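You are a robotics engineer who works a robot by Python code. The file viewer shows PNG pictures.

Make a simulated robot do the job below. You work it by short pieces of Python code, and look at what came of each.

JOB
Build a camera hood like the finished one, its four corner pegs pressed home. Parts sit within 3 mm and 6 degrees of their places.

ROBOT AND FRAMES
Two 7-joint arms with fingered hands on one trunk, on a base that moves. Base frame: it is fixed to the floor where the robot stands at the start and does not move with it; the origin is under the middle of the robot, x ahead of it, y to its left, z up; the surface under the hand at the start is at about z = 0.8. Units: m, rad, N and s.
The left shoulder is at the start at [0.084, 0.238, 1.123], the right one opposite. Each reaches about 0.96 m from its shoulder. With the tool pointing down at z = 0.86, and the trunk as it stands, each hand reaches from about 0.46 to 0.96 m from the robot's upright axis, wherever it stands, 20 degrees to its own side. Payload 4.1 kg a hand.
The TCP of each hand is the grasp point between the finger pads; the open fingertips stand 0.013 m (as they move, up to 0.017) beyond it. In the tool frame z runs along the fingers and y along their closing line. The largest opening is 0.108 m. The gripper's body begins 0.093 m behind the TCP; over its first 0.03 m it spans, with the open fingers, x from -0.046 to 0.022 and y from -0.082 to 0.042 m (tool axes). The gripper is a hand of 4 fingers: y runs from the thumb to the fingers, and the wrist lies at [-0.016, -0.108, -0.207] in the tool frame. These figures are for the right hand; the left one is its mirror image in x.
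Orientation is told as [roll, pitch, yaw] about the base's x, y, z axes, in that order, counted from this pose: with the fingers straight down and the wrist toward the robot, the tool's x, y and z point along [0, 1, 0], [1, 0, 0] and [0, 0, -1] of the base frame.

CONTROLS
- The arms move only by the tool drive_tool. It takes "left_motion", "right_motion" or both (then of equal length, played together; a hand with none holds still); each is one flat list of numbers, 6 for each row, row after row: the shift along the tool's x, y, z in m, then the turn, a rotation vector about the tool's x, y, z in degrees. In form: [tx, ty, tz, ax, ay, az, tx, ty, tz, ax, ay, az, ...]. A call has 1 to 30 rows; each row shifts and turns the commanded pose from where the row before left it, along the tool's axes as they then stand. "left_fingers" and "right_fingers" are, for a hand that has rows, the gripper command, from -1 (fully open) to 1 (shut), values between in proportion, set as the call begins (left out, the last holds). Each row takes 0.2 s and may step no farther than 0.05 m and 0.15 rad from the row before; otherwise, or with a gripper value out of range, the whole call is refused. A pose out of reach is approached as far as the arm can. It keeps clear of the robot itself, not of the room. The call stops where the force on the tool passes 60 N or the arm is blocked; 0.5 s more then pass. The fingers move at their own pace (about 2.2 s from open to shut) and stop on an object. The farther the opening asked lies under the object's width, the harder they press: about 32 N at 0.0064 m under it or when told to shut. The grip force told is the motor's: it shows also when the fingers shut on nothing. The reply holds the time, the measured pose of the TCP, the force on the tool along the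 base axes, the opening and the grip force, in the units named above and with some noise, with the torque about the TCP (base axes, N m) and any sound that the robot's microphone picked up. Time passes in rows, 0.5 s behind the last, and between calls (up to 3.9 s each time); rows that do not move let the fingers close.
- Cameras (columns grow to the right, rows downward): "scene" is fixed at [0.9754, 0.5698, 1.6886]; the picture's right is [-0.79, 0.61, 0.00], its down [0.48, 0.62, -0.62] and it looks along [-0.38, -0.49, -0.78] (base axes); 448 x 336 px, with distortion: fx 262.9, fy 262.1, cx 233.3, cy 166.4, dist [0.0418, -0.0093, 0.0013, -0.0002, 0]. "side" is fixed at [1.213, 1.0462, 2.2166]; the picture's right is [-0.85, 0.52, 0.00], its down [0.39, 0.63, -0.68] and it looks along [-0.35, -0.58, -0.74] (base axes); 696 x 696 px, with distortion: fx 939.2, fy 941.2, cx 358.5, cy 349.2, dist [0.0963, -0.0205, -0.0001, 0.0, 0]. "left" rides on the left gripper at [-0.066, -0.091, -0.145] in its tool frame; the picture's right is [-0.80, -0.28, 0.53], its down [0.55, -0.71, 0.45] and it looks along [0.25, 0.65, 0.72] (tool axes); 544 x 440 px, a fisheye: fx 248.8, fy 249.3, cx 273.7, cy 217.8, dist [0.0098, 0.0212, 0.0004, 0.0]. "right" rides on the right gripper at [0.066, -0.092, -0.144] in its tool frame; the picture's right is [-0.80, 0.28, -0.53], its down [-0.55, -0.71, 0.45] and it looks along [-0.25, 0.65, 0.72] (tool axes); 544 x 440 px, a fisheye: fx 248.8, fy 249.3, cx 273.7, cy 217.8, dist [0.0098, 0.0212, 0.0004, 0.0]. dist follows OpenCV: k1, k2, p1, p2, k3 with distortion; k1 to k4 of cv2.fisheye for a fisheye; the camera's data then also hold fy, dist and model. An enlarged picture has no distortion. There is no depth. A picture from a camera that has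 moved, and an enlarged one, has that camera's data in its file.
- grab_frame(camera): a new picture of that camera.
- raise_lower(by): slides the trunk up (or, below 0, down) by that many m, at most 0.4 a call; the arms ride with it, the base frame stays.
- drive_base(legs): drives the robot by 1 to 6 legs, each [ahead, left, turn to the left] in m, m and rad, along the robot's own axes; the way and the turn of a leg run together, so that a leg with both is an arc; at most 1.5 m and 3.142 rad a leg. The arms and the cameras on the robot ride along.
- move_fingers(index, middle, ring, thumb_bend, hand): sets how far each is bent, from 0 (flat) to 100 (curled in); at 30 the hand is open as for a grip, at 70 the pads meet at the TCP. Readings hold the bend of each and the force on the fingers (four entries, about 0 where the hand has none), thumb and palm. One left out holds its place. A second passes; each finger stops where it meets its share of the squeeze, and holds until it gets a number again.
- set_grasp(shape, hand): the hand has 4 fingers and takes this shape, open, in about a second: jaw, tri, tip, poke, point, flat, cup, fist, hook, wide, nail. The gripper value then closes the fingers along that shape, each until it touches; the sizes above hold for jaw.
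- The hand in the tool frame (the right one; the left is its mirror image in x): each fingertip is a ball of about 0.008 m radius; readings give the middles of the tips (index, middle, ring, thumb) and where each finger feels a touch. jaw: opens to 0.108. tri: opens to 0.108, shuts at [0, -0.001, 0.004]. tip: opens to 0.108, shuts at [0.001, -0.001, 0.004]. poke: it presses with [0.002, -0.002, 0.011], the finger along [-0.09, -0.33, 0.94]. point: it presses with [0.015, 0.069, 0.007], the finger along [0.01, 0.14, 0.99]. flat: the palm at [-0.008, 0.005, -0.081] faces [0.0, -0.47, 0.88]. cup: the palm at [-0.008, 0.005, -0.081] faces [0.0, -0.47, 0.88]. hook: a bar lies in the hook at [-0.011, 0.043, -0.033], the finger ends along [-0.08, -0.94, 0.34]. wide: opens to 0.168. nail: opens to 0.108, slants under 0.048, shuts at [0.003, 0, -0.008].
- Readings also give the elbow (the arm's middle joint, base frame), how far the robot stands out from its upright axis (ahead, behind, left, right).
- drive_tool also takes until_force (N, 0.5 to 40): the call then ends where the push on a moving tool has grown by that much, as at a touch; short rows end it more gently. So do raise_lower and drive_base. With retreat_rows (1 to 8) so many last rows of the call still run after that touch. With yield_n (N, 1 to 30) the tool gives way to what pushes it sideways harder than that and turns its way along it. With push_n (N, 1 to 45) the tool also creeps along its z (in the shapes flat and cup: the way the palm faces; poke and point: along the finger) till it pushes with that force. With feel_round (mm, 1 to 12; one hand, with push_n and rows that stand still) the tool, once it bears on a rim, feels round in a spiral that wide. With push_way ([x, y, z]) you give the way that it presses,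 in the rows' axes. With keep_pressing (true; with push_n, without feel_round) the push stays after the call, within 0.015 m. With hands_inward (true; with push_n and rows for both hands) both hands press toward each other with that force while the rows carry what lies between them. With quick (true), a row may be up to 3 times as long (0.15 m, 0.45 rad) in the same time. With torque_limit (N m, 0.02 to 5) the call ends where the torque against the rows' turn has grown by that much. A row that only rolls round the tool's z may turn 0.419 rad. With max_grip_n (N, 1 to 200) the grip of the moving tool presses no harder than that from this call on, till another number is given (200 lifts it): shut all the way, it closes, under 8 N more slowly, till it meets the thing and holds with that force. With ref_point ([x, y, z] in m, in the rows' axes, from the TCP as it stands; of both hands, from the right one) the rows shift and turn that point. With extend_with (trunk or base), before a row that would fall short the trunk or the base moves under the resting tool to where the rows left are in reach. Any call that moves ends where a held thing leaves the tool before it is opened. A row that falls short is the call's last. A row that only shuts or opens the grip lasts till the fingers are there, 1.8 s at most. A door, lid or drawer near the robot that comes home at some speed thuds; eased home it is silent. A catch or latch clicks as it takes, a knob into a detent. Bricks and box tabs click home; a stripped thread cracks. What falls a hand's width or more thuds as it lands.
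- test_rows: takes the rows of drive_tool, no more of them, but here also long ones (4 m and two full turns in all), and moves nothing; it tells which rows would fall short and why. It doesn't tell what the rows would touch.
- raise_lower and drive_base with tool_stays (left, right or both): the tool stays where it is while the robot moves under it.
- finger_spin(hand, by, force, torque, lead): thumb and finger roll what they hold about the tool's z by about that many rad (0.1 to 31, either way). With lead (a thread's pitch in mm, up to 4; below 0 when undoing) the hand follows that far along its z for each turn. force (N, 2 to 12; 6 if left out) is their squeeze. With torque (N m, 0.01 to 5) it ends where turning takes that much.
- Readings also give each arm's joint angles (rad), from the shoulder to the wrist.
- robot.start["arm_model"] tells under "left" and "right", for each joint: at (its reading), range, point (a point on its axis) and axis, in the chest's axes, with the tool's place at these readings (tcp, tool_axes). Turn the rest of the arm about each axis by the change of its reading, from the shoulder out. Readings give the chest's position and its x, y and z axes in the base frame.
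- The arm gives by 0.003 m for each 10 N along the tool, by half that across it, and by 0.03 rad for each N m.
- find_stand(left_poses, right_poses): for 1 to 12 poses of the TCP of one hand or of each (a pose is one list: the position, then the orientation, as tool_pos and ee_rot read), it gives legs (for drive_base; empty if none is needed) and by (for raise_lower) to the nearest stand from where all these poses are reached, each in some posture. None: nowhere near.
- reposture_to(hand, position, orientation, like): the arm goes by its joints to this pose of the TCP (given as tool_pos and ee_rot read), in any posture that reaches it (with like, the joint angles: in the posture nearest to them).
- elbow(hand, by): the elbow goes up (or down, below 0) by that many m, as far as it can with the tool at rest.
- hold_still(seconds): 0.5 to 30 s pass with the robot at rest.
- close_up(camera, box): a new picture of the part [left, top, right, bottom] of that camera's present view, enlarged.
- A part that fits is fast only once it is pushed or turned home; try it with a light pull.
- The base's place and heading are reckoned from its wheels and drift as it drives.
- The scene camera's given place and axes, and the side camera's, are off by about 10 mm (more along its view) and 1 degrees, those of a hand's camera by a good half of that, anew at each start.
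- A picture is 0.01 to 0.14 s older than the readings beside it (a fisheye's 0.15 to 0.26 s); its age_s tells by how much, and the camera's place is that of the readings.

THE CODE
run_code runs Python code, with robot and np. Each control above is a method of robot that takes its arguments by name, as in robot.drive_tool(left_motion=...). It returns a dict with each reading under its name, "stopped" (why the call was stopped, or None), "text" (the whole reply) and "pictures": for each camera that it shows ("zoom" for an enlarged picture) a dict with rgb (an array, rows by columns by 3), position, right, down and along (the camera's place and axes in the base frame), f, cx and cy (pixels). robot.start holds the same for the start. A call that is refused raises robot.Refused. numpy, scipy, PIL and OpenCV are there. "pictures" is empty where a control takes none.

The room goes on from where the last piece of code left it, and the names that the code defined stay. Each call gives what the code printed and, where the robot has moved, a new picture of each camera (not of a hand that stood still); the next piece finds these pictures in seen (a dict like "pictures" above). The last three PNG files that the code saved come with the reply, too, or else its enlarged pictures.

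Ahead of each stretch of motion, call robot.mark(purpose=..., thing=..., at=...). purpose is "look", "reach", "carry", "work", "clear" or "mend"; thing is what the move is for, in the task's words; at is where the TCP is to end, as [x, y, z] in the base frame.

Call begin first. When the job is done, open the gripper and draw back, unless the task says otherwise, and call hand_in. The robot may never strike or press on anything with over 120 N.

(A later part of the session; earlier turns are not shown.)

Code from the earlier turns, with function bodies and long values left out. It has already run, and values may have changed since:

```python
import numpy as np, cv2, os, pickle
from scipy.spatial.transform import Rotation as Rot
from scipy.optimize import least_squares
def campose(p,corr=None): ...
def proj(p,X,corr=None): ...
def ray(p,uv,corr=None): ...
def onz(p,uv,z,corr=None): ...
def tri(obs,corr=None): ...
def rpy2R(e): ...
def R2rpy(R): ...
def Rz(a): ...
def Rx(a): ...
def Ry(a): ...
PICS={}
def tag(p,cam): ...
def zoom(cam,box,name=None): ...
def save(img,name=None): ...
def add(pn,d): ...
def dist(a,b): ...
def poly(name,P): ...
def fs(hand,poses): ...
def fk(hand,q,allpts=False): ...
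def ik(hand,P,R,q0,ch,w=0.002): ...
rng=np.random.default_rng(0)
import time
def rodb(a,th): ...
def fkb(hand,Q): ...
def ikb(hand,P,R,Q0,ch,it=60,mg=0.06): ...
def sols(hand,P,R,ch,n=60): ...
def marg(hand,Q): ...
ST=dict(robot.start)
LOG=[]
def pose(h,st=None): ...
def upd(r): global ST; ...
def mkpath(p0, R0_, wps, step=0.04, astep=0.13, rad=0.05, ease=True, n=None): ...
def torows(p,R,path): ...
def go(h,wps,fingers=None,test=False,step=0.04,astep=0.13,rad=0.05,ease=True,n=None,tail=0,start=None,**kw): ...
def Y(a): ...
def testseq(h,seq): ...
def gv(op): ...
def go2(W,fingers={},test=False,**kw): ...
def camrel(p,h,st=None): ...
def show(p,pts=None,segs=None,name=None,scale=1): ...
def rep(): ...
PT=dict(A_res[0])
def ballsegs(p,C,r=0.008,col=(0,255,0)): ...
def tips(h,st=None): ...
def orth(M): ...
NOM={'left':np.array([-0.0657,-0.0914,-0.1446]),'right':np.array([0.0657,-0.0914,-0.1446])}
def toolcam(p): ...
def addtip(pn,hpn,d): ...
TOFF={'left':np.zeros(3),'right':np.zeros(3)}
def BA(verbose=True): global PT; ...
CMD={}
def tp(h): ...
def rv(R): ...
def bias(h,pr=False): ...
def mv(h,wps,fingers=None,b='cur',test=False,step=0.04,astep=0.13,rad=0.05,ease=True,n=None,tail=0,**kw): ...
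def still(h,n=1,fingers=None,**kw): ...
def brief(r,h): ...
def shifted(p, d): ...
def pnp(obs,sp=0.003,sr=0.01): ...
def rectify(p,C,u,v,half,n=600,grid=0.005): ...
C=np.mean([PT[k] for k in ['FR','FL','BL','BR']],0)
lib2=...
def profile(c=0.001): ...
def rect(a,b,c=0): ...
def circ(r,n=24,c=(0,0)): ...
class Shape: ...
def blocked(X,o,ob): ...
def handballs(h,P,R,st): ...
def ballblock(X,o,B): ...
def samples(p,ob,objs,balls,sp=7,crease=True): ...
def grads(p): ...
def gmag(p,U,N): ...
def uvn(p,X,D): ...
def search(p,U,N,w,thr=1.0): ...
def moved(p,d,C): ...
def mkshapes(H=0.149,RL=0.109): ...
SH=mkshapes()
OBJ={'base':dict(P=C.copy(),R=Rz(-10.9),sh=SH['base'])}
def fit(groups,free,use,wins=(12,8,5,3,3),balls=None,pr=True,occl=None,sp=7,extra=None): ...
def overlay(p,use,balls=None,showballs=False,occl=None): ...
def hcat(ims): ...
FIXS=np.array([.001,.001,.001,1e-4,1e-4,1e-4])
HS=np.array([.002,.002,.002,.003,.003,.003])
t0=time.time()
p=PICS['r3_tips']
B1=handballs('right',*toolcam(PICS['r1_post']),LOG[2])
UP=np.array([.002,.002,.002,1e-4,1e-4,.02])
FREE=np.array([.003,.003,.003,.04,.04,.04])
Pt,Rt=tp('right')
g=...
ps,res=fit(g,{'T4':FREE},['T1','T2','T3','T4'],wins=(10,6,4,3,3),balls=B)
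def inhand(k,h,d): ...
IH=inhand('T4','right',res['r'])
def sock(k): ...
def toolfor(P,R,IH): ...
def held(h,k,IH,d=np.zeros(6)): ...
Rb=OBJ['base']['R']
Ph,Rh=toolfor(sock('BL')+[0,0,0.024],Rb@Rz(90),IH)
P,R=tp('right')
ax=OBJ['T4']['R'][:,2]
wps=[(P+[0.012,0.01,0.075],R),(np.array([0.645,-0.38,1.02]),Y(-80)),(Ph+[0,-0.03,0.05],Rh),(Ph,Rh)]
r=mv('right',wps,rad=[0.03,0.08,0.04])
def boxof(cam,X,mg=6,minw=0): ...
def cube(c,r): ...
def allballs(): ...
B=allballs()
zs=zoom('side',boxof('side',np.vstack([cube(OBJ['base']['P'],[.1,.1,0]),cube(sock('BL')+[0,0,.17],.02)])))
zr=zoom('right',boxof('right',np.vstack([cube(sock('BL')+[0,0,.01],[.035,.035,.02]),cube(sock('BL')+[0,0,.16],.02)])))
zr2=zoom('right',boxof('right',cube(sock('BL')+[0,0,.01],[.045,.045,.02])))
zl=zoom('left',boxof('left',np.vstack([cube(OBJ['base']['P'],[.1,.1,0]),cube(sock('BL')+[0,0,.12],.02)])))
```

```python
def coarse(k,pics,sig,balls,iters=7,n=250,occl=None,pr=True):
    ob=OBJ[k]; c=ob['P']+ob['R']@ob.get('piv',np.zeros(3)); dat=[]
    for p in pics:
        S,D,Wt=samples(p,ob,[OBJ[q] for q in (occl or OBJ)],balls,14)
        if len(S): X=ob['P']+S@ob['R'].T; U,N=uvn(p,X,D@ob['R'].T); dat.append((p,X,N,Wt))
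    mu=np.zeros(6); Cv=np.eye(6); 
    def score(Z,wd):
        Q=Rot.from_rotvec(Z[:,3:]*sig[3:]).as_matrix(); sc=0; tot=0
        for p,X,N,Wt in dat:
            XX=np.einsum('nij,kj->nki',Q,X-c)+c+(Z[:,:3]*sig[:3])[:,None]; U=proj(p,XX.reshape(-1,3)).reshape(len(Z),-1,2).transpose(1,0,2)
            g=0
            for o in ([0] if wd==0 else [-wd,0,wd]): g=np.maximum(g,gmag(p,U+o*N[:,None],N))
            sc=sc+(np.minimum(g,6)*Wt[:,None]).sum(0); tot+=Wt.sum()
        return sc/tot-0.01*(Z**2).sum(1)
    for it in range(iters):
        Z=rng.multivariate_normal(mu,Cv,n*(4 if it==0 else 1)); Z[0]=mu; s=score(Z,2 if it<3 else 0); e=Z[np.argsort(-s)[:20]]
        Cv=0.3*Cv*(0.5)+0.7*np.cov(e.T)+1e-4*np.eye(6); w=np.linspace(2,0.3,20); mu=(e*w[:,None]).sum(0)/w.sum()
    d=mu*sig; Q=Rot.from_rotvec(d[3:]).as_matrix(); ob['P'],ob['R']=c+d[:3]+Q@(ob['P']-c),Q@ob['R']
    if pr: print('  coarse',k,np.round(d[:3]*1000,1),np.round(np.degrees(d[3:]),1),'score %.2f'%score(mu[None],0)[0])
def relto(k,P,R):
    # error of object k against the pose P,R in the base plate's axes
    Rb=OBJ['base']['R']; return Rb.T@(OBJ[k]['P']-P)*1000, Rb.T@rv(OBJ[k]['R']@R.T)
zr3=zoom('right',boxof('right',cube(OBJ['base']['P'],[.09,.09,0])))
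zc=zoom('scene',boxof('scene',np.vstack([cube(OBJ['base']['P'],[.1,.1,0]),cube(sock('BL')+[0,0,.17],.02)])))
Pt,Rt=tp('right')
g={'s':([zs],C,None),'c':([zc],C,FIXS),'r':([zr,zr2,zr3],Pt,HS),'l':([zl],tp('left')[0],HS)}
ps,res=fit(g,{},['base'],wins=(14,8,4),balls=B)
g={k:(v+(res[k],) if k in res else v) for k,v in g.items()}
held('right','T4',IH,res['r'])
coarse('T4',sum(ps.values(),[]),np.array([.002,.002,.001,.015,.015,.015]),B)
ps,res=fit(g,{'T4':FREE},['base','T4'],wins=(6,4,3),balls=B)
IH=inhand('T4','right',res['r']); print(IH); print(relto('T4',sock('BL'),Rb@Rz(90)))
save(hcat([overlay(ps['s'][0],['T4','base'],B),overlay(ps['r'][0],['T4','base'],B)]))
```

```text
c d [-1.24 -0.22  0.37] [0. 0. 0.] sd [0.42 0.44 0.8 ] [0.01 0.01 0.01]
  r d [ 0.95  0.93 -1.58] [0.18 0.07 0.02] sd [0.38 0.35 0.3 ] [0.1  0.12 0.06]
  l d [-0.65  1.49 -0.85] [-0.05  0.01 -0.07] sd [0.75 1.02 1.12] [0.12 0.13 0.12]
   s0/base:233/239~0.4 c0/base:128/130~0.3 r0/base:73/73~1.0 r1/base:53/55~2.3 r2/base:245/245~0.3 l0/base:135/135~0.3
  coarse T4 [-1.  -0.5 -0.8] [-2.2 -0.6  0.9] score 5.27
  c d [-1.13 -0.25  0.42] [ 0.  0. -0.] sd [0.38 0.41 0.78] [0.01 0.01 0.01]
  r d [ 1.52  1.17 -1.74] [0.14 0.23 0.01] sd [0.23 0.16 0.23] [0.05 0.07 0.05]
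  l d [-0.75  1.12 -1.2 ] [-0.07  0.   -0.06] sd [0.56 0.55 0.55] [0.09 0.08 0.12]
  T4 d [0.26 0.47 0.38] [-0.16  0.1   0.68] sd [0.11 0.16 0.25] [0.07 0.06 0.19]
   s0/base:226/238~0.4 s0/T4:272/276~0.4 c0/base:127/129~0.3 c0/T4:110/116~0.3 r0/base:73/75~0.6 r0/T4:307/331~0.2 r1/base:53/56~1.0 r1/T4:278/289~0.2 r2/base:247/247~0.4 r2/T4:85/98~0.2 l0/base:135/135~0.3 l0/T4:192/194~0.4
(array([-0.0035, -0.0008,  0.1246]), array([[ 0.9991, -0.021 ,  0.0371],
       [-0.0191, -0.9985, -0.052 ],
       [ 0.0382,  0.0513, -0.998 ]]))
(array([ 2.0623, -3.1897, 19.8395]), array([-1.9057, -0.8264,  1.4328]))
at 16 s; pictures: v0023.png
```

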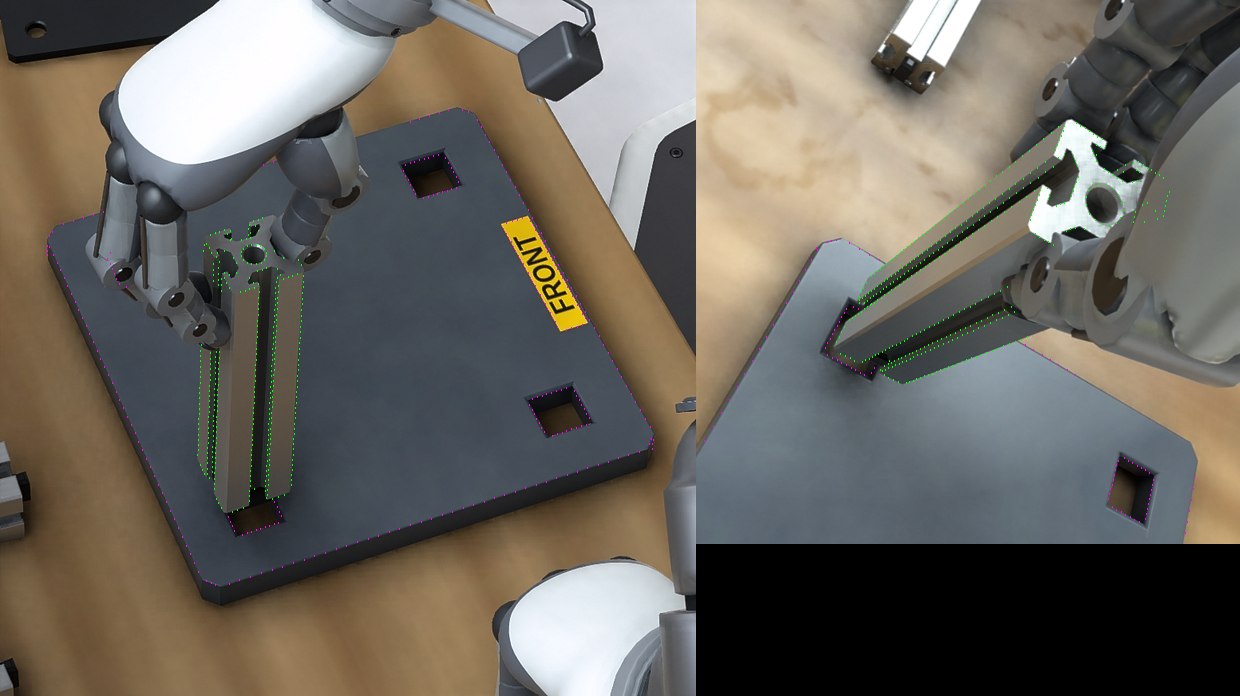

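```python
DST={'left':np.zeros(6),'right':np.zeros(6)}; DST['right']=res['r']; DST['left']=res['l']
IHS={'right':IH}; HELD={'right':'T4'}
def truepose(h):
    P,R=tp(h); d=DST[h]; return P+d[:3],Rot.from_rotvec(d[3:]).as_matrix()@R
def truebias(h):
    P,R=truepose(h); return (P-CMD[h][0],R@CMD[h][1].T)
def place(h,wps,**kw):
    # waypoints are poses of the held part
    return mv(h,[toolfor(np.array(P),R,IHS[h]) for P,R in wps],b=truebias(h),**kw)
def measure(h,k,refs,views,csig=None,free=None,ov=('s','h'),pr=False,other=True,wins=(6,4,3)):
    """views: dict of point sets: 'fix' (fixed cameras), 'hand' (list), 'other'"""
    B=allballs(); o='left' if h=='right' else 'right'
    if k in HELD.values() and HELD.get(h)==k: held(h,k,IHS[h],DST[h])
    g={'s':([zoom('side',boxof('side',views['fix']))],C,None),'c':([zoom('scene',boxof('scene',views['fix']))],C,FIXS),'h':([zoom(h,boxof(h,v)) for v in views['hand']],tp(h)[0],HS,DST[h])}
    if other and 'other' in views: g['o']=([zoom(o,boxof(o,views['other']))],tp(o)[0],HS,DST[o])
    ps,res=fit(g,{},refs,wins=(14,8,4),balls=B,pr=False,sp=10)
    g={q:(v[:3]+(res[q],) if q in res else v) for q,v in g.items()}
    if HELD.get(h)==k: held(h,k,IHS[h],res['h'])
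    if csig is not None: coarse(k,sum(ps.values(),[]),np.array(csig),B)
    fr={k:FREE}; fr.update(free or {})
    ps,res=fit(g,fr,refs+[k],wins=wins,balls=B,pr=pr)
    DST[h]=res['h']
    if 'o' in res: DST[o]=res['o']
    if HELD.get(h)==k: IHS[h]=inhand(k,h,res['h'])
    if ov: save(hcat([overlay(ps[q][0],[k]+refs,B) for q in ov]))
    print('  station',np.round(res['h'][:3]*1000,1),np.round(np.degrees(res['h'][3:]),2),'inhand',IHS.get(h,(0,))[0])
    return ps,res
def postviews(s):
    a=np.vstack([cube(OBJ['base']['P'],[.1,.1,0]),cube(sock(s)+[0,0,.16],.02)])
    return dict(fix=a,other=a,hand=[np.vstack([cube(sock(s)+[0,0,.01],[.035,.035,.02]),cube(sock(s)+[0,0,.16],.02)]),cube(OBJ['base']['P'],[.09,.09,0])])
robot.mark(purpose='carry',thing='first post',at=list(map(float,toolfor(sock('BL'),Rb@Rz(90),IH)[0])))
r=place('right',[(sock('BL')+[0,0,0.015],Rb@Rz(90))],n=3)
ps,res=measure('right','T4',['base'],postviews('BL'),csig=[.001,.001,.001,.005,.005,.005])
print(relto('T4',sock('BL'),Rb@Rz(90)))
```

```text
t=17.4 stop=None pos=[0.6868, 0.1979, 0.9567] rot=[  1.95   2.86 -12.15] F=[-0.8, -0.5, -0.9] T=[-0.03, -0.01, 0.02] open=0.0154 grip=31.5 right_touch: [[0.0099, 0.0076, 0.0041], [-0.0091, 0.0089, 0.0032], -, [-0.0021, -0.019, 0.003]]
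  coarse T4 [-0.2  0.5 -0.4] [-0.   0.  -0.1] score 5.14
  station [ 1.7  1.1 -2.3] [-0.18  0.05  0.29] inhand [-0.0034 -0.0011  0.1246]
(array([-0.5056,  0.0157, 14.2847]), array([-0.1932, -0.1172,  0.2403]))
at 17 s; pictures: scene, right, side, v0024.png
```

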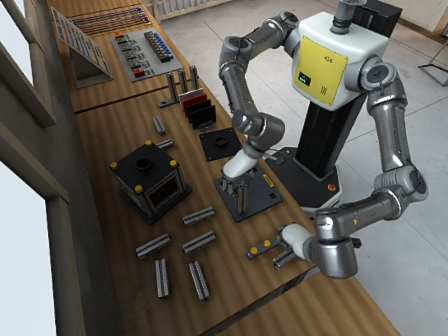

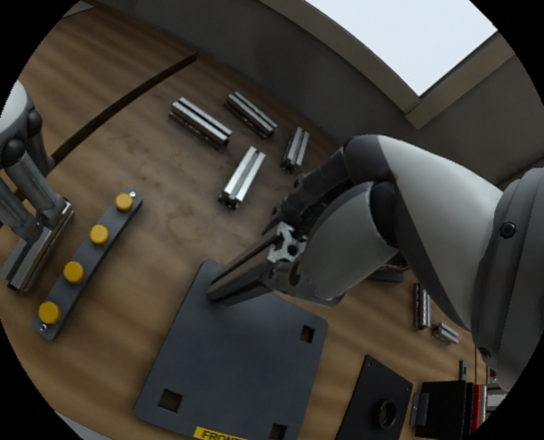

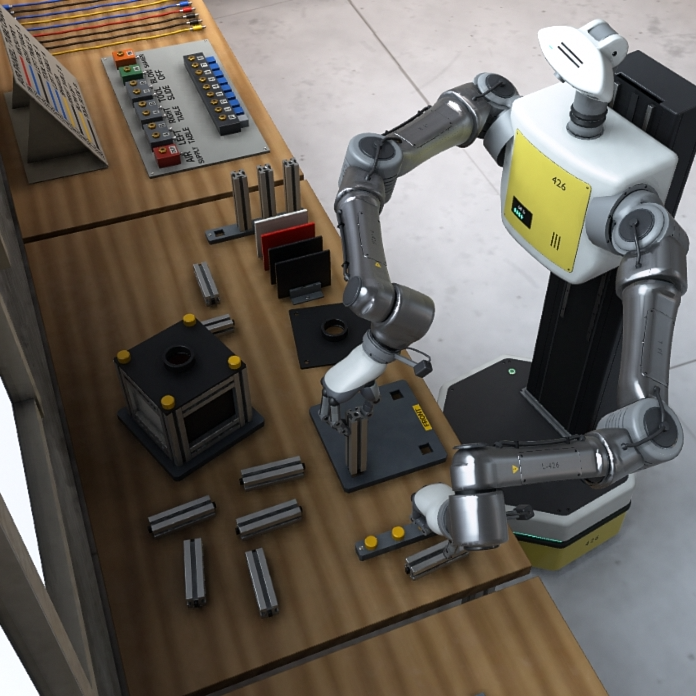

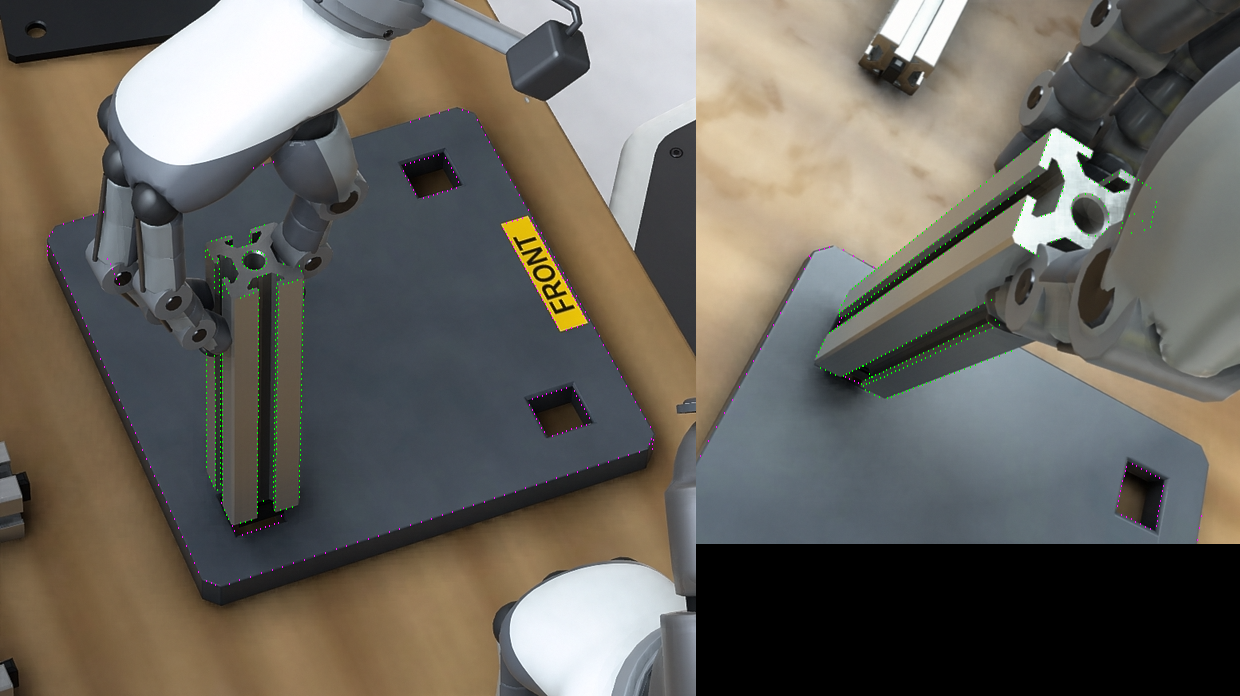

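```python
robot.mark(purpose='work',thing='first post',at=list(map(float,toolfor(sock('BL'),Rb@Rz(90),IHS['right'])[0])))
r=place('right',[(sock('BL')+[0,0,0.011],Rb@Rz(90)),(sock('BL')+[0,0,-0.004],Rb@Rz(90))],step=0.003,ease=False,rad=0.001,until_force=8)
ps,res=measure('right','T4',['base'],postviews('BL'),csig=[.001,.001,.001,.005,.005,.005])
print(relto('T4',sock('BL'),Rb@Rz(90)))
```

```text
t=19.8 stop=stopped in row 7 (right hand): the force on the tool changed by as much as was asked; the commanded pose now lies on the row's line, as far along as the tool got pos=[0.6863, 0.1973, 0.9413] rot=[  2.06   2.81 -12.03] F=[0.5, 0.2, 0.7] T=[0.07, -0.05, 0.03] open=0.0158 grip=31.9 right_touch: [[0.0081, 0.0086, 0.0039], [-0.0089, 0.0089, 0.0023], -, [-0.0022, -0.019, 0.0046]] stopped in row 7 (right hand): the force on the tool changed by as much as was asked; the commanded pose now lies on the row's line, as far along as the tool got
  coarse T4 [ 0.6 -0.1  0.3] [ 0.2 -0.2 -0.2] score 4.97
  station [ 2.5  2.9 -0.6] [0.03 0.11 0.11] inhand [-0.0032 -0.0003  0.1244]
(array([-0.0574, -0.0967,  0.1955]), array([ 0.2407, -0.2696, -1.201 ]))
at 20 s; pictures: scene, right, side, v0025.png
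```

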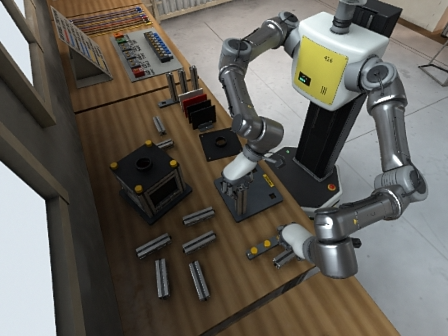

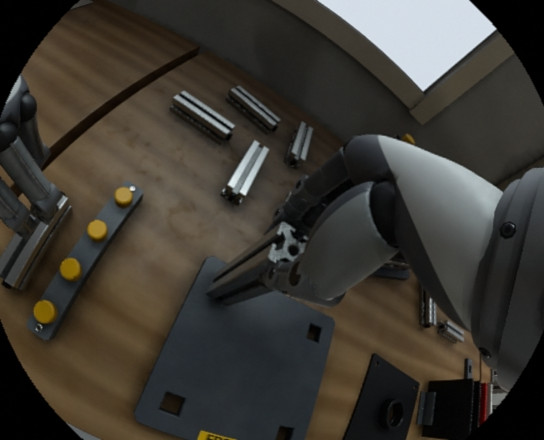

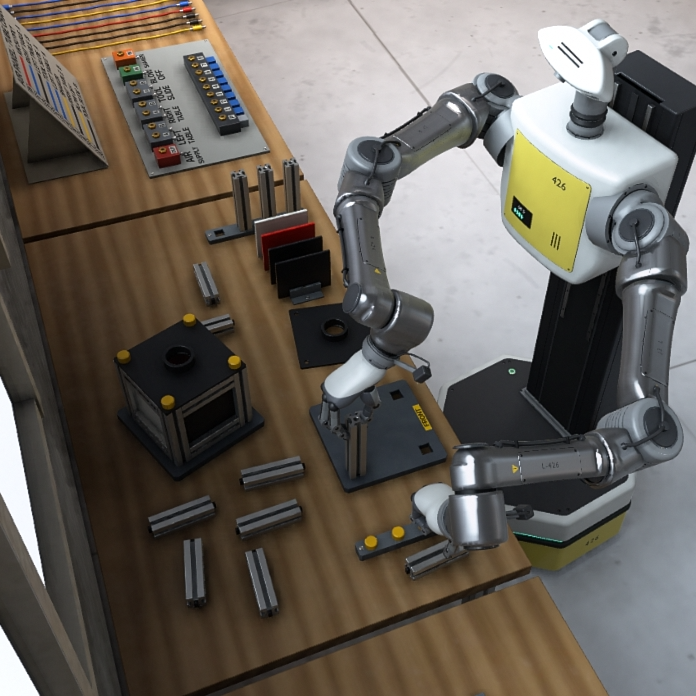

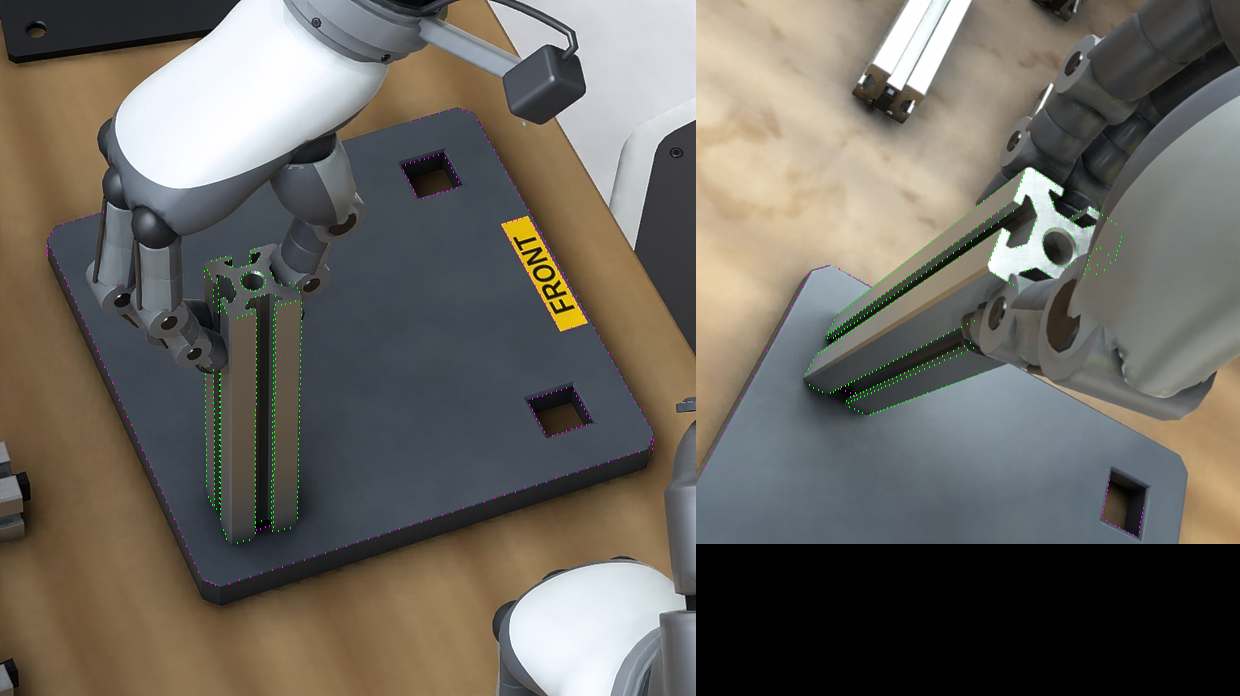

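```python
def mv(h,wps,fingers=None,b='cur',test=False,step=0.04,astep=0.13,rad=0.05,ease=True,n=None,tail=0,head=0,**kw):
    if isinstance(b,str): b=truebias(h)
    if b is None: b=(np.zeros(3),np.eye(3))
    w=[(np.array(p,float)-b[0],None if R is None else b[1].T@R) for p,R in wps]
    p,R=CMD[h]; path=mkpath(p,R,w,step,astep,rad,ease,n); rows=[0.]*6*head+torows(p,R,path)+[0.]*6*tail
    if test:
        t=robot.test_rows(**{h+'_motion':rows[:180]})['text'].split('\n')[0]; print(len(rows)//6,'rows:',t); return t.startswith('every')
    a={h+'_motion':rows,**kw}
    if fingers is not None: a[h+'_fingers']=float(fingers)
    rb=pose(h)[0]-p
    r=upd(robot.drive_tool(**a)); brief(r,h)
    CMD[h]=path[-1]
    if r['stopped']:
        if 'row\'s line' in r['stopped']:
            pts=[(p,R)]+path; x=pose(h)[0]-rb; best=None
            for (a0,R1),(a1,R2) in zip(pts[:-1],pts[1:]):
                t=np.clip((x-a0)@(a1-a0)/max(1e-12,(a1-a0)@(a1-a0)),0,1); q=a0+t*(a1-a0)
                if best is None or np.linalg.norm(q-x)<best[0]: best=(np.linalg.norm(q-x),q,R2 if t>0.5 else R1)
            CMD[h]=best[1:]
        else: CMD[h]=pose(h)
    elif 'push_n' in kw or 'yield_n' in kw: CMD[h]=(pose(h)[0]-rb,path[-1][1])
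    return r
def brief(r,h):
    s=f"t={r.get('t')} pos={r[h+'_tool_pos']} rot={np.round(np.degrees(r[h+'_ee_rot']),2)} F={r[h+'_wrist_force']} T={r[h+'_ft_torque']} open={r[h+'_opening']} grip={r[h+'_finger_force']}"
    o='left' if h=='right' else 'right'
    known=('t:',o+'_',h+'_tool',h+'_ee',h+'_wrist_force:',h+'_ft_torque:',h+'_open',h+'_finger',h+'_shape',h+'_bend',h+'_joint',h+'_elbow','trunk','robot x','stands','chest','left joints','right joints')
    ex=[l[:150] for l in r['text'].split('\n') if l and not l.startswith(known)]
    print(s,*ex)
# pictures of the hand cameras are placed by the tool reading (its told place scatters by a millimetre)
def tag(p,cam):
    p=dict(p); p['cam']=cam
    if cam in NOM:
        P,R=toolcam(p); p['position']=pose(cam)[0]+R@(NOM[cam]-TOFF[cam])
    return p
old={h:DST[h].copy() for h in DST}
for h in DST:
    q=dict(robot.grab_frame(camera=h)['pictures'][h],cam=h); P,R=toolcam(q); DST[h][:3]=P+R@TOFF[h]+old[h][:3]-pose(h)[0]; print(h,'true-reading',DST[h][:3]*1000)
HELD.pop('right'); OBJ['pBL']=OBJ.pop('T4')
def postgrasp(k):
    R=OBJ[k]['R']@Y(-90); return OBJ[k]['P']+[0,0,0.149-0.025]-R@np.array([-0.0005,-0.005,0]),R
G,RG=postgrasp('T3')
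P,R=truepose('right')
robot.mark(purpose='clear',thing='first post',at=list(map(float,P+[0,0,0.06])))
wps=[(P+[0,0,0.075],R),(G+[0,0.05,0.07],RG),(G+[0,0,0.05],RG)]
if mv('right',wps,test=True,head=3,rad=[0.025,0.04]):
    r=mv('right',[(P+[0,0,0.045],R)],fingers=gv(0.052),head=3,step=0.025,ease=False)
    robot.mark(purpose='reach',thing='second post',at=list(map(float,G)))
    r=mv('right',[(P+[0,-0.03,0.075],R)]+wps[1:],rad=[0.025,0.04])
```

```text
left true-reading [-1.6905 -0.9229 -0.9759]
right true-reading [-0.0545 -0.9209 -0.4659]
26 rows: every row is in reach
t=22.5 pos=[0.6884, 0.1967, 0.9853] rot=[  2.35   2.86 -12.03] F=[0.2, 0.2, -1.6] T=[0.01, -0.04, 0.02] open=0.0572 grip=0.0 right_touch: [-, -, -, [-0.0037, -0.0387, 0.0029]]
t=28.4 pos=[0.528, -0.5253, 0.9872] rot=[  -0.11   -0.17 -100.96] F=[0.2, 0.4, -0.2] T=[0.0, -0.02, -0.03] open=0.0524 grip=0.0 heard: thud
at 28 s; pictures: scene, right, side
```

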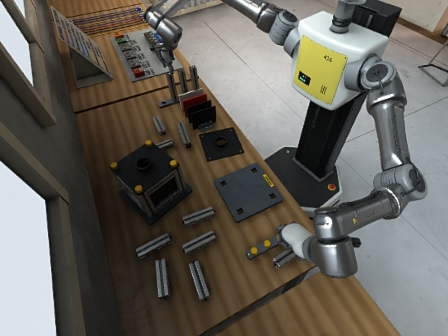

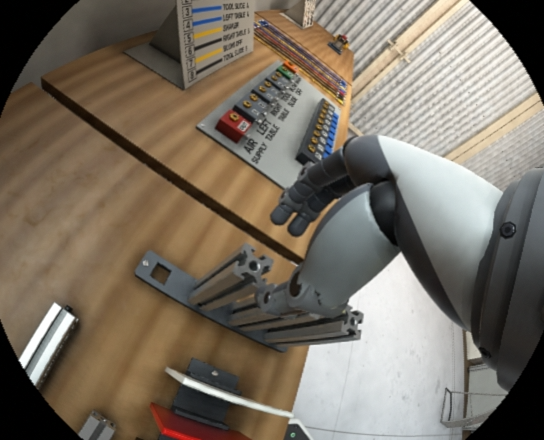

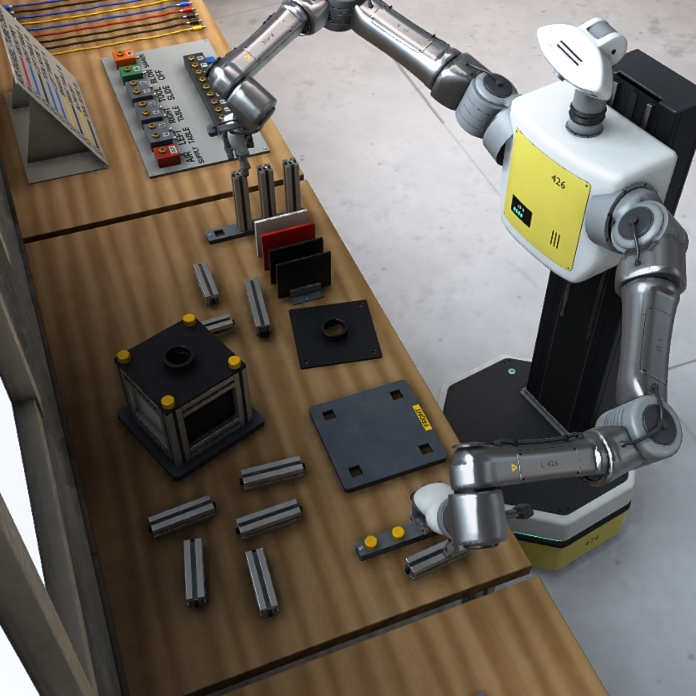

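```python
print(LOG[-2]['right_fingertips'],LOG[-2]['right_finger forces'],LOG[-2]['right_bend'])
a=zoom('side',[185,195,395,375],'s5_fall')
b=zoom('side',[295,355,465,525])
g={'s':([b],C,None)}
P0=OBJ['base']['P'].copy()
ps,res=fit(g,{'base':np.array([.003,.003,1e-5,1e-5,1e-5,.02])},['base'],wins=(10,5,3),occl=['base'])
s0=robot.start['pictures']['side']['rgb'].astype(int); s1=seen['side']['rgb'].astype(int)
d=np.clip(np.abs(s1-s0).sum(2)*2,0,255)[140:640,90:500]
save(hcat([a['rgb'],cv2.resize(np.dstack([d]*3).astype(np.uint8),None,fx=1.39,fy=1.39)]))
save(zoom('side',[215,255,305,355],'s5_post')['rgb'])
```

```text
[[0.009, 0.0327, 0.0041], [-0.0092, 0.0334, 0.0039], [-0.0275, -0.0077, -0.0602], [-0.0041, -0.0387, 0.0021]] [0.1, 0.0, 0.1, 0.1, 24.0, 0.0] [51.0, 51.0, 95.0, 47.0]
  base d [ 0.01 -0.01  0.  ] [-0.    0.   -0.01] sd [0.1  0.13 0.01] [0.   0.   0.08]
   s0/base:281/281~0.3
at 28 s; pictures: v0026.png, v0027.png
```

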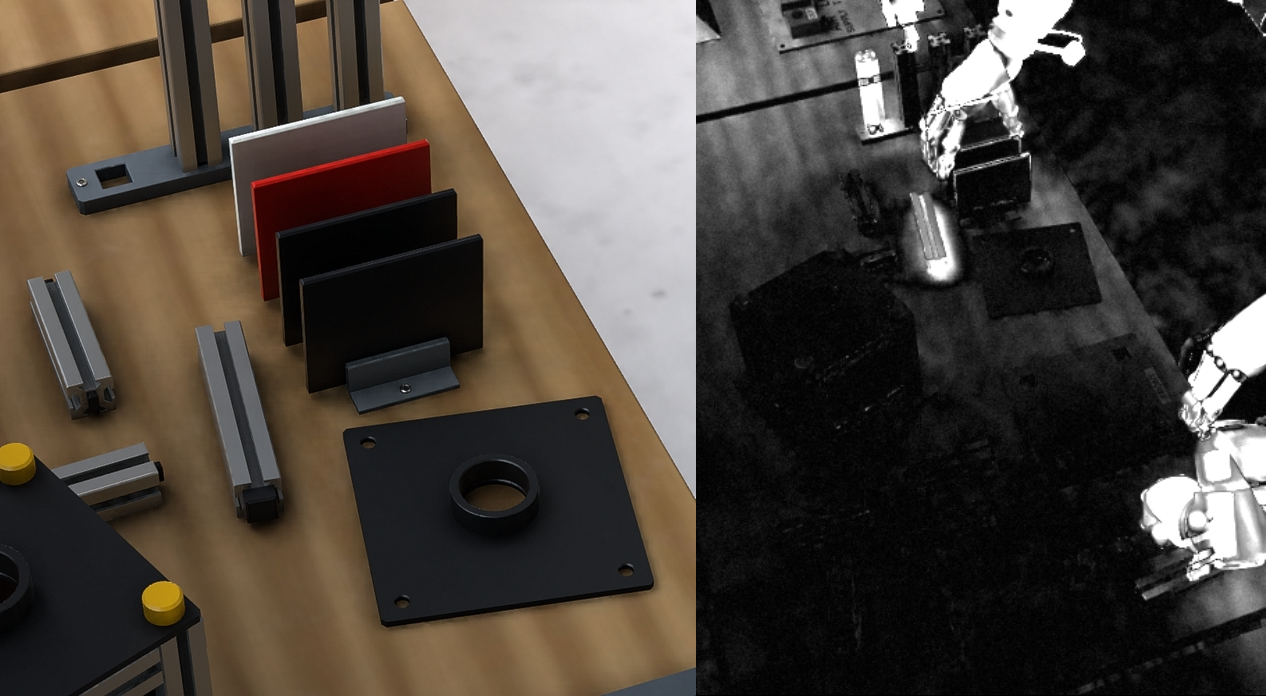

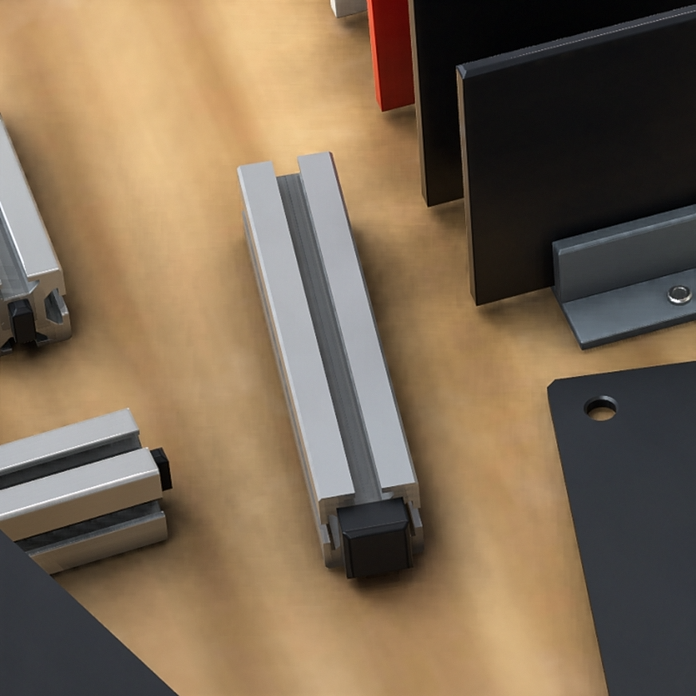

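```python
OBJ.pop('pBL')
def mkpanel(w=0.12,h=0.10,t=0.006):
    Q=np.array([[1,0,0],[0,0,-1],[0,1,0.]])  # prism z -> -y
    return Shape().prism(rect(w/2,h/2)+[0,h/2],-t/2,t/2,Q)
SH['panel']=mkpanel()
p=PICS['s5_post']; X=onz(p,[(238,167),(332,152),(415,482),(320,499)],0.832); poly('fallen',X)
ax=(X[0]+X[1]-X[2]-X[3]); ax/=np.linalg.norm(ax); up=np.array([0,0,1.])
OBJ['F']=dict(P=(X[2]+X[3])/2-[0,0,0.015],R=np.c_[up,np.cross(ax,up),ax],sh=SH['post'],piv=np.array([0,0,0.075]))
p=PICS['s5_fall']
tops={'A':[(301,280),(481,236)],'B':[(277,234),(455,191)],'C':[(253,184),(429,143)],'D':[(231,139),(404,98)]}
for k,v in tops.items():
    X=onz(p,v,0.906); print(k,X.mean(0),np.linalg.norm(X[0]-X[1]),X[0])
    OBJ['pan'+k]=dict(P=X.mean(0)-[0,0,0.1],R=Rz(-10.8),sh=SH['panel'],piv=np.array([0,0,0.05]))
B=allballs()
zr=zoom('right',[140,340,310,440]); zr2=zoom('right',[170,225,370,365])
zc=zoom('scene',[150,80,230,160])
DST['right']=np.zeros(6)
g={'s':([PICS['s5_fall'],PICS['s5_post']],C,None),'c':([zc],C,FIXS),'h':([zr,zr2],tp('right')[0],HS)}
ps,res=fit(g,{},['T1','T2','T3'],wins=(14,8,4),balls=B); DST['right']=res['h']; g['h']+=(res['h'],)
PF=np.array([.003,.003,.002,.04,.003,.01])
ps,res=fit(g,{'F':np.array([.002,.002,.001,.002,.002,.02]),**{'pan'+k:PF for k in 'ABCD'}},['T1','T2','T3','F']+['pan'+k for k in 'ABCD'],wins=(8,5,3,3),balls=B)
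for k in ['F']+['pan'+k for k in 'ABCD']: print(k,OBJ[k]['P'],OBJ[k]['R'][:,2])
use=['F']+['pan'+k for k in 'ABCD']
save(hcat([overlay(ps['s'][0],use,B),overlay(ps['h'][0],use,B)]))
```

```text
fallen c [ 0.6307 -0.2732  0.832 ] [np.float64(29.6), np.float64(148.2), np.float64(28.6), np.float64(148.6)] [np.float64(161.4), np.float64(71.5), np.float64(-17.8), np.float64(-108.2)]
A [ 0.5176 -0.2659  0.906 ] 0.12004368566713541 [ 0.5764 -0.278   0.906 ]
B [ 0.5093 -0.3125  0.906 ] 0.12032741123621919 [ 0.5683 -0.3246  0.906 ]
C [ 0.499  -0.3637  0.906 ] 0.12047043221265469 [ 0.558  -0.3761  0.906 ]
D [ 0.4895 -0.4123  0.906 ] 0.12045465570746212 [ 0.5486 -0.424   0.906 ]
  c d [-0.63  0.1   0.23] [-0. -0. -0.] sd [0.46 0.89 0.97] [0.01 0.01 0.01]
  h d [-3.17 -2.23 -2.34] [-0.02  0.08  0.04] sd [0.33 0.32 0.87] [0.1  0.11 0.1 ]
   s0/T1:117/118~0.2 s0/T2:122/123~0.2 s0/T3:161/162~0.2 c0/T1:41/44~0.6 c0/T2:47/50~0.3 c0/T3:81/82~0.4 h0/T1:69/73~0.2 h0/T2:44/46~0.2 h1/T1:75/79~0.2 h1/T2:91/96~0.2 h1/T3:199/248~0.2
  c d [-0.7   0.39 -0.04] [-0.  0.  0.] sd [0.36 0.7  0.64] [0.01 0.01 0.01]
  h d [-3.42 -2.52  1.5 ] [0.07 0.06 0.07] sd [0.29 0.31 0.58] [0.1  0.11 0.08]
  F d [-0.12 -0.32 -0.14] [0.02 0.05 0.12] sd [0.37 0.84 0.86] [0.09 0.1  0.06]
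  panA d [ 1.67  1.43 -0.5 ] [ 1.74 -0.07 -0.04] sd [0.75 1.5  1.54] [0.18 0.14 0.29]
  panB d [1.04 2.45 3.  ] [-0.86 -0.09  0.31] sd [0.23 0.44 0.87] [0.73 0.16 0.4 ]
  panC d [0.58 0.98 1.53] [0.17 0.01 0.2 ] sd [0.19 0.22 0.33] [0.16 0.14 0.12]
  panD d [2.32 1.47 1.63] [-0.8   0.03  0.17] sd [0.28 0.2  0.32] [0.14 0.15 0.13]
   s0/T1:116/120~0.2 s0/T2:114/123~0.2 s0/T3:154/162~0.2 s0/F:112/131~0.5 s0/panA:120/126~0.4 s0/panB:84/91~0.3 s0/panC:91/91~0.4 s0/panD:86/88~0.3 s1/F:223/247~0.2 s1/panA:135/143~0.7 s1/panB:53/62~0.7 s1/panC:22/35~0.7 s1/panD:5/6~0.6 c0/T1:40/42~0.5 c0/T2:46/49~0.3 c0/T3:80/82~0.4 c0/F:73/73~0.4 c0/panA:67/71~0.3 c0/panB:50/53~0.4 c0/panC:52/53~0.3 c0/panD:49/51~0.5 h0/T1:55/59~0.2 h0/T2:42/44~0.2 h0/panB:3/20~0.2 h0/panC:149/178~0.3 h0/panD:80/102~0.2 h1/T1:59/64~0.2 h1/T2:77/86~0.3 h1/T3:228/242~0.2 h1/panD:29/37~0.1
F [ 0.6538 -0.203   0.8169] [-0.3127 -0.9499  0.    ]
panA [ 0.5194 -0.263   0.8055] [-0.0013 -0.0303  0.9995]
panB [ 0.5104 -0.3108  0.809 ] [-0.0017  0.015   0.9999]
panC [ 0.4996 -0.3626  0.8075] [ 0.0001 -0.003   1.    ]
panD [ 0.4918 -0.4116  0.8076] [0.0005 0.014  0.9999]
at 28 s; pictures: v0028.png
```

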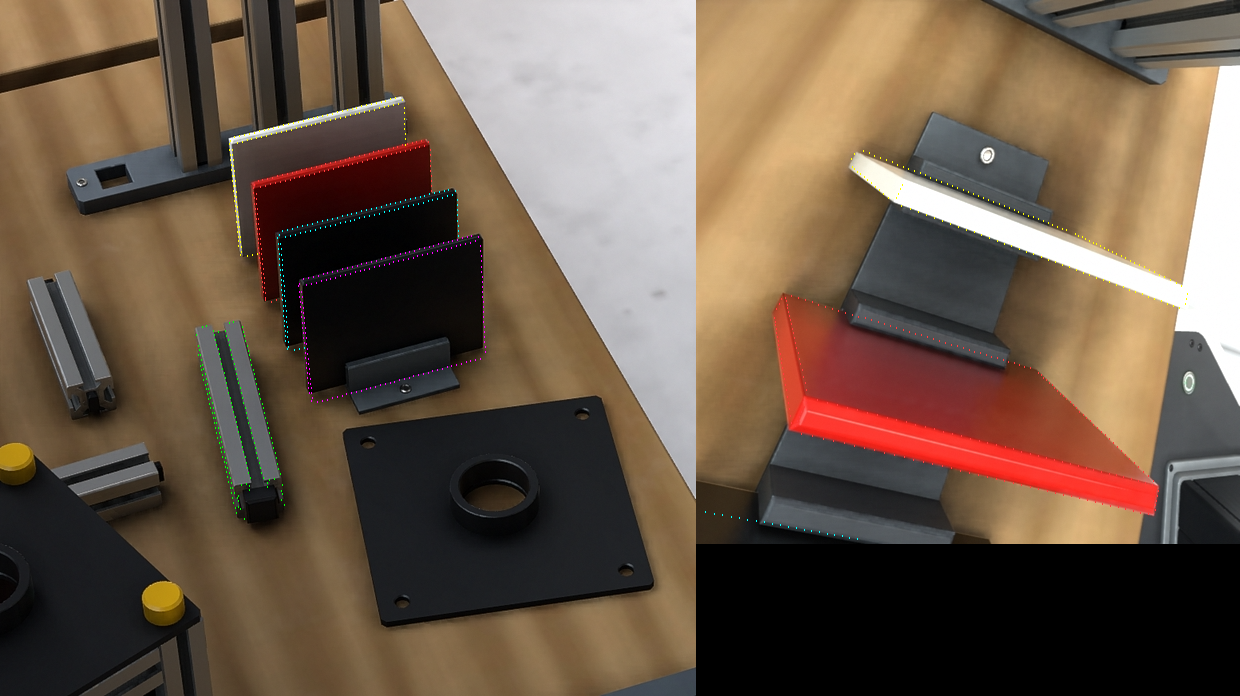

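```python
OBJ['F']['P'][2]=0.817
axF=OBJ['F']['R'][:,2].copy(); axF[2]=0; axF/=np.linalg.norm(axF); yawF=np.degrees(np.arctan2(-axF[1],-axF[0]))-90; print(yawF)
GF=OBJ['F']['P']+axF*0.062+[0,0,0.0125]; RF=Y(yawF)
IHF=(RF.T@(OBJ['F']['P']-GF),RF.T@OBJ['F']['R']); print(IHF)
def upright(k):
    return Rb@Rz(90*k)
for k in range(4):
    P,R=toolfor(sock('FL'),upright(k),IHF); print(k,P,R[:,2])
def testseq(h,seq):
    b=truebias(h); p,R=CMD[h]; r=robot.test_rows(**{h+'_motion':torows(p,R,[(np.array(a,float)-b[0],b[1].T@Q) for a,Q in seq])}); print(r['text'].split('\n')[0])
for k in range(4):
    PU,RU=toolfor(sock('FL'),upright(k),IHF)
    if RU[2,2]>-0.5 and (RU[0,2]>0.5 or RU[1,2]<-0.5):
        print(k); testseq('left',[((0.66,0.40,0.95),Y(-90)),(GF+[0.02,0.06,0.1],RF),(GF,RF),(GF+[0.02,0.05,0.13],RF),(PU+[0,0,0.08],RU),(PU,RU),(PU-RU[:,2]*0.04,RU),(PU-RU[:,2]*0.04+[0,0,0.15],RU)])
```

```text
-18.222360080105403
(array([0.062 , 0.    , 0.0125]), array([[ 0.    ,  0.    , -1.    ],
       [ 0.0009, -1.    ,  0.    ],
       [-1.    , -0.0009, -0.    ]]))
0 [0.5551 0.2233 0.8784] [-0.982   0.1887 -0.    ]
1 [0.5452 0.2379 0.8784] [-0.1887 -0.982   0.    ]
2 [0.5305 0.228  0.8784] [ 0.982  -0.1887  0.    ]
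3 [0.5404 0.2133 0.8784] [ 0.1887  0.982  -0.    ]
1
every row is in reach
2
every row is in reach
at 28 s; pictures: scene, side
```

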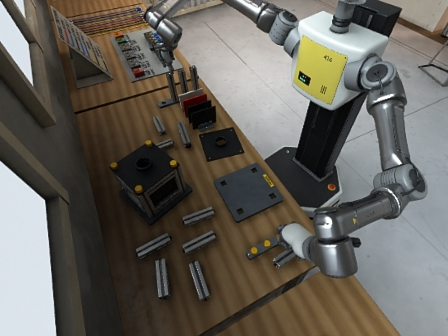

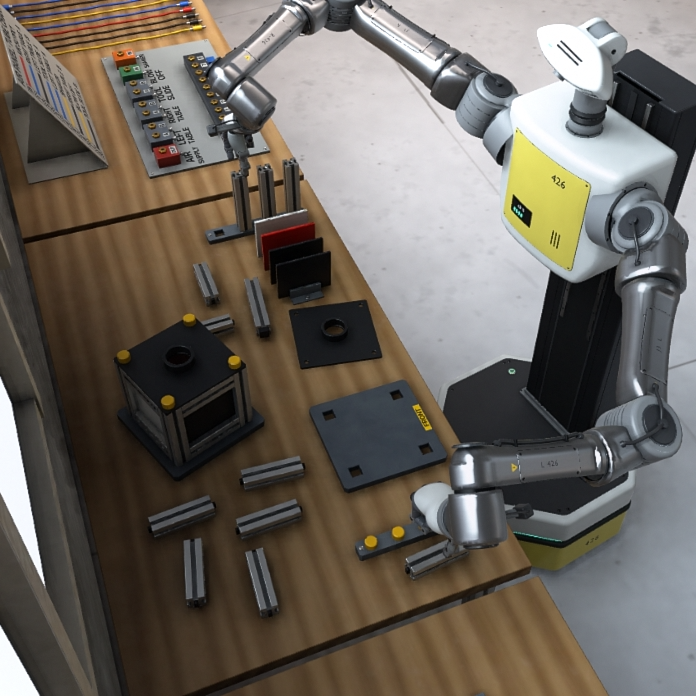

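```python
robot.mark(purpose='mend',thing='fallen post',at=list(map(float,GF)))
P,R=truepose('left')
r=mv('left',[(P+[0,-0.04,0.045],Y(-88)),(GF+[0.02,0.05,0.10],RF),(GF+[0.003,0.008,0.045],RF)],fingers=gv(0.046),rad=[0.04,0.05])
DST['left']=np.zeros(6)
Fv=np.vstack([cube(OBJ['F']['P'],0.02),cube(OBJ['F']['P']+axF*0.15,0.02)])
B=allballs()
g={'s':([PICS['s5_post']],C,None),'h':([zoom('left',boxof('left',Fv)),zoom('left',boxof('left',np.vstack([cube(OBJ['F']['P'],0.03),cube(OBJ['F']['P']+axF*0.05,0.03)])))],tp('left')[0],HS)}
def gcoarse(g,k,use,B,sig=(.002,.002,.002),n=1500):
    # coarse search of a hand camera's place against known objects
    pics=g[k][0]; d0=g[k][3] if len(g[k])>3 else np.zeros(6); dat=[]
    for p in pics:
        q=moved(p,d0,g[k][1]); grads(q)
        for u in use:
            S,D,Wt=samples(q,OBJ[u],list(OBJ.values()),B,12)
            if len(S): X=OBJ[u]['P']+S@OBJ[u]['R'].T; dat.append((q,X,uvn(q,X,D@OBJ[u]['R'].T)[1],Wt))
    mu=np.zeros(3); Cv=np.eye(3); sig=np.array(sig)
    for it in range(6):
        Z=rng.multivariate_normal(mu,Cv,n if it==0 else 200); sc=0; tot=0
        for q,X,N,Wt in dat:
            U=proj(q,(X[:,None]-Z[None]*sig).reshape(-1,3)).reshape(len(X),-1,2); gg=0
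            for o in ([-2,0,2] if it<3 else [0]): gg=np.maximum(gg,gmag(q,U+o*N[:,None],N))
            sc=sc+(np.minimum(gg,6)*Wt[:,None]).sum(0); tot+=Wt.sum()
        sc=sc/tot-0.02*(Z**2).sum(1); e=Z[np.argsort(-sc)[:12]]; mu=e[:6].mean(0); Cv=0.1*Cv+np.cov(e.T)+1e-4*np.eye(3)
    d=d0.copy(); d[:3]+=mu*sig; g[k]=g[k][:3]+(d,); print('  gcoarse',np.round(d[:3]*1000,1),'%.2f'%sc.max())
gcoarse(g,'h',['F'],B)
ps,res=fit(g,{'F':np.array([.0005,.0005,.0003,.001,.001,.003])},['F'],wins=(6,4,3),balls=B); DST['left']=res['h']
P,R=truepose('left'); print(P,GF,R.T@(OBJ['F']['P']-P))
save(hcat([overlay(p,['F'],B) for p in ps['h']]))
```

```text
t=33.5 pos=[0.6381, -0.2522, 0.8736] rot=[  0.06   0.11 -18.33] F=[-0.5, -0.3, -0.1] T=[0.03, -0.02, -0.02] open=0.0461 grip=0.2
  gcoarse [-0.8 -0.7  1.5] 4.65
  h d [-2.3  -0.89  5.17] [-0.    0.1   0.01] sd [0.38 0.47 0.73] [0.16 0.16 0.12]
  F d [-0.01  0.08 -0.11] [-0.   -0.   -0.01] sd [0.13 0.29 0.26] [0.06 0.06 0.08]
   s0/F:170/193~0.2 h0/F:226/260~0.7 h1/F:164/194~0.5
[ 0.6358 -0.2531  0.8788] [ 0.6344 -0.2619  0.8295] [0.0532 0.0016 0.0619]
at 33 s; pictures: scene, left, side, v0029.png
```

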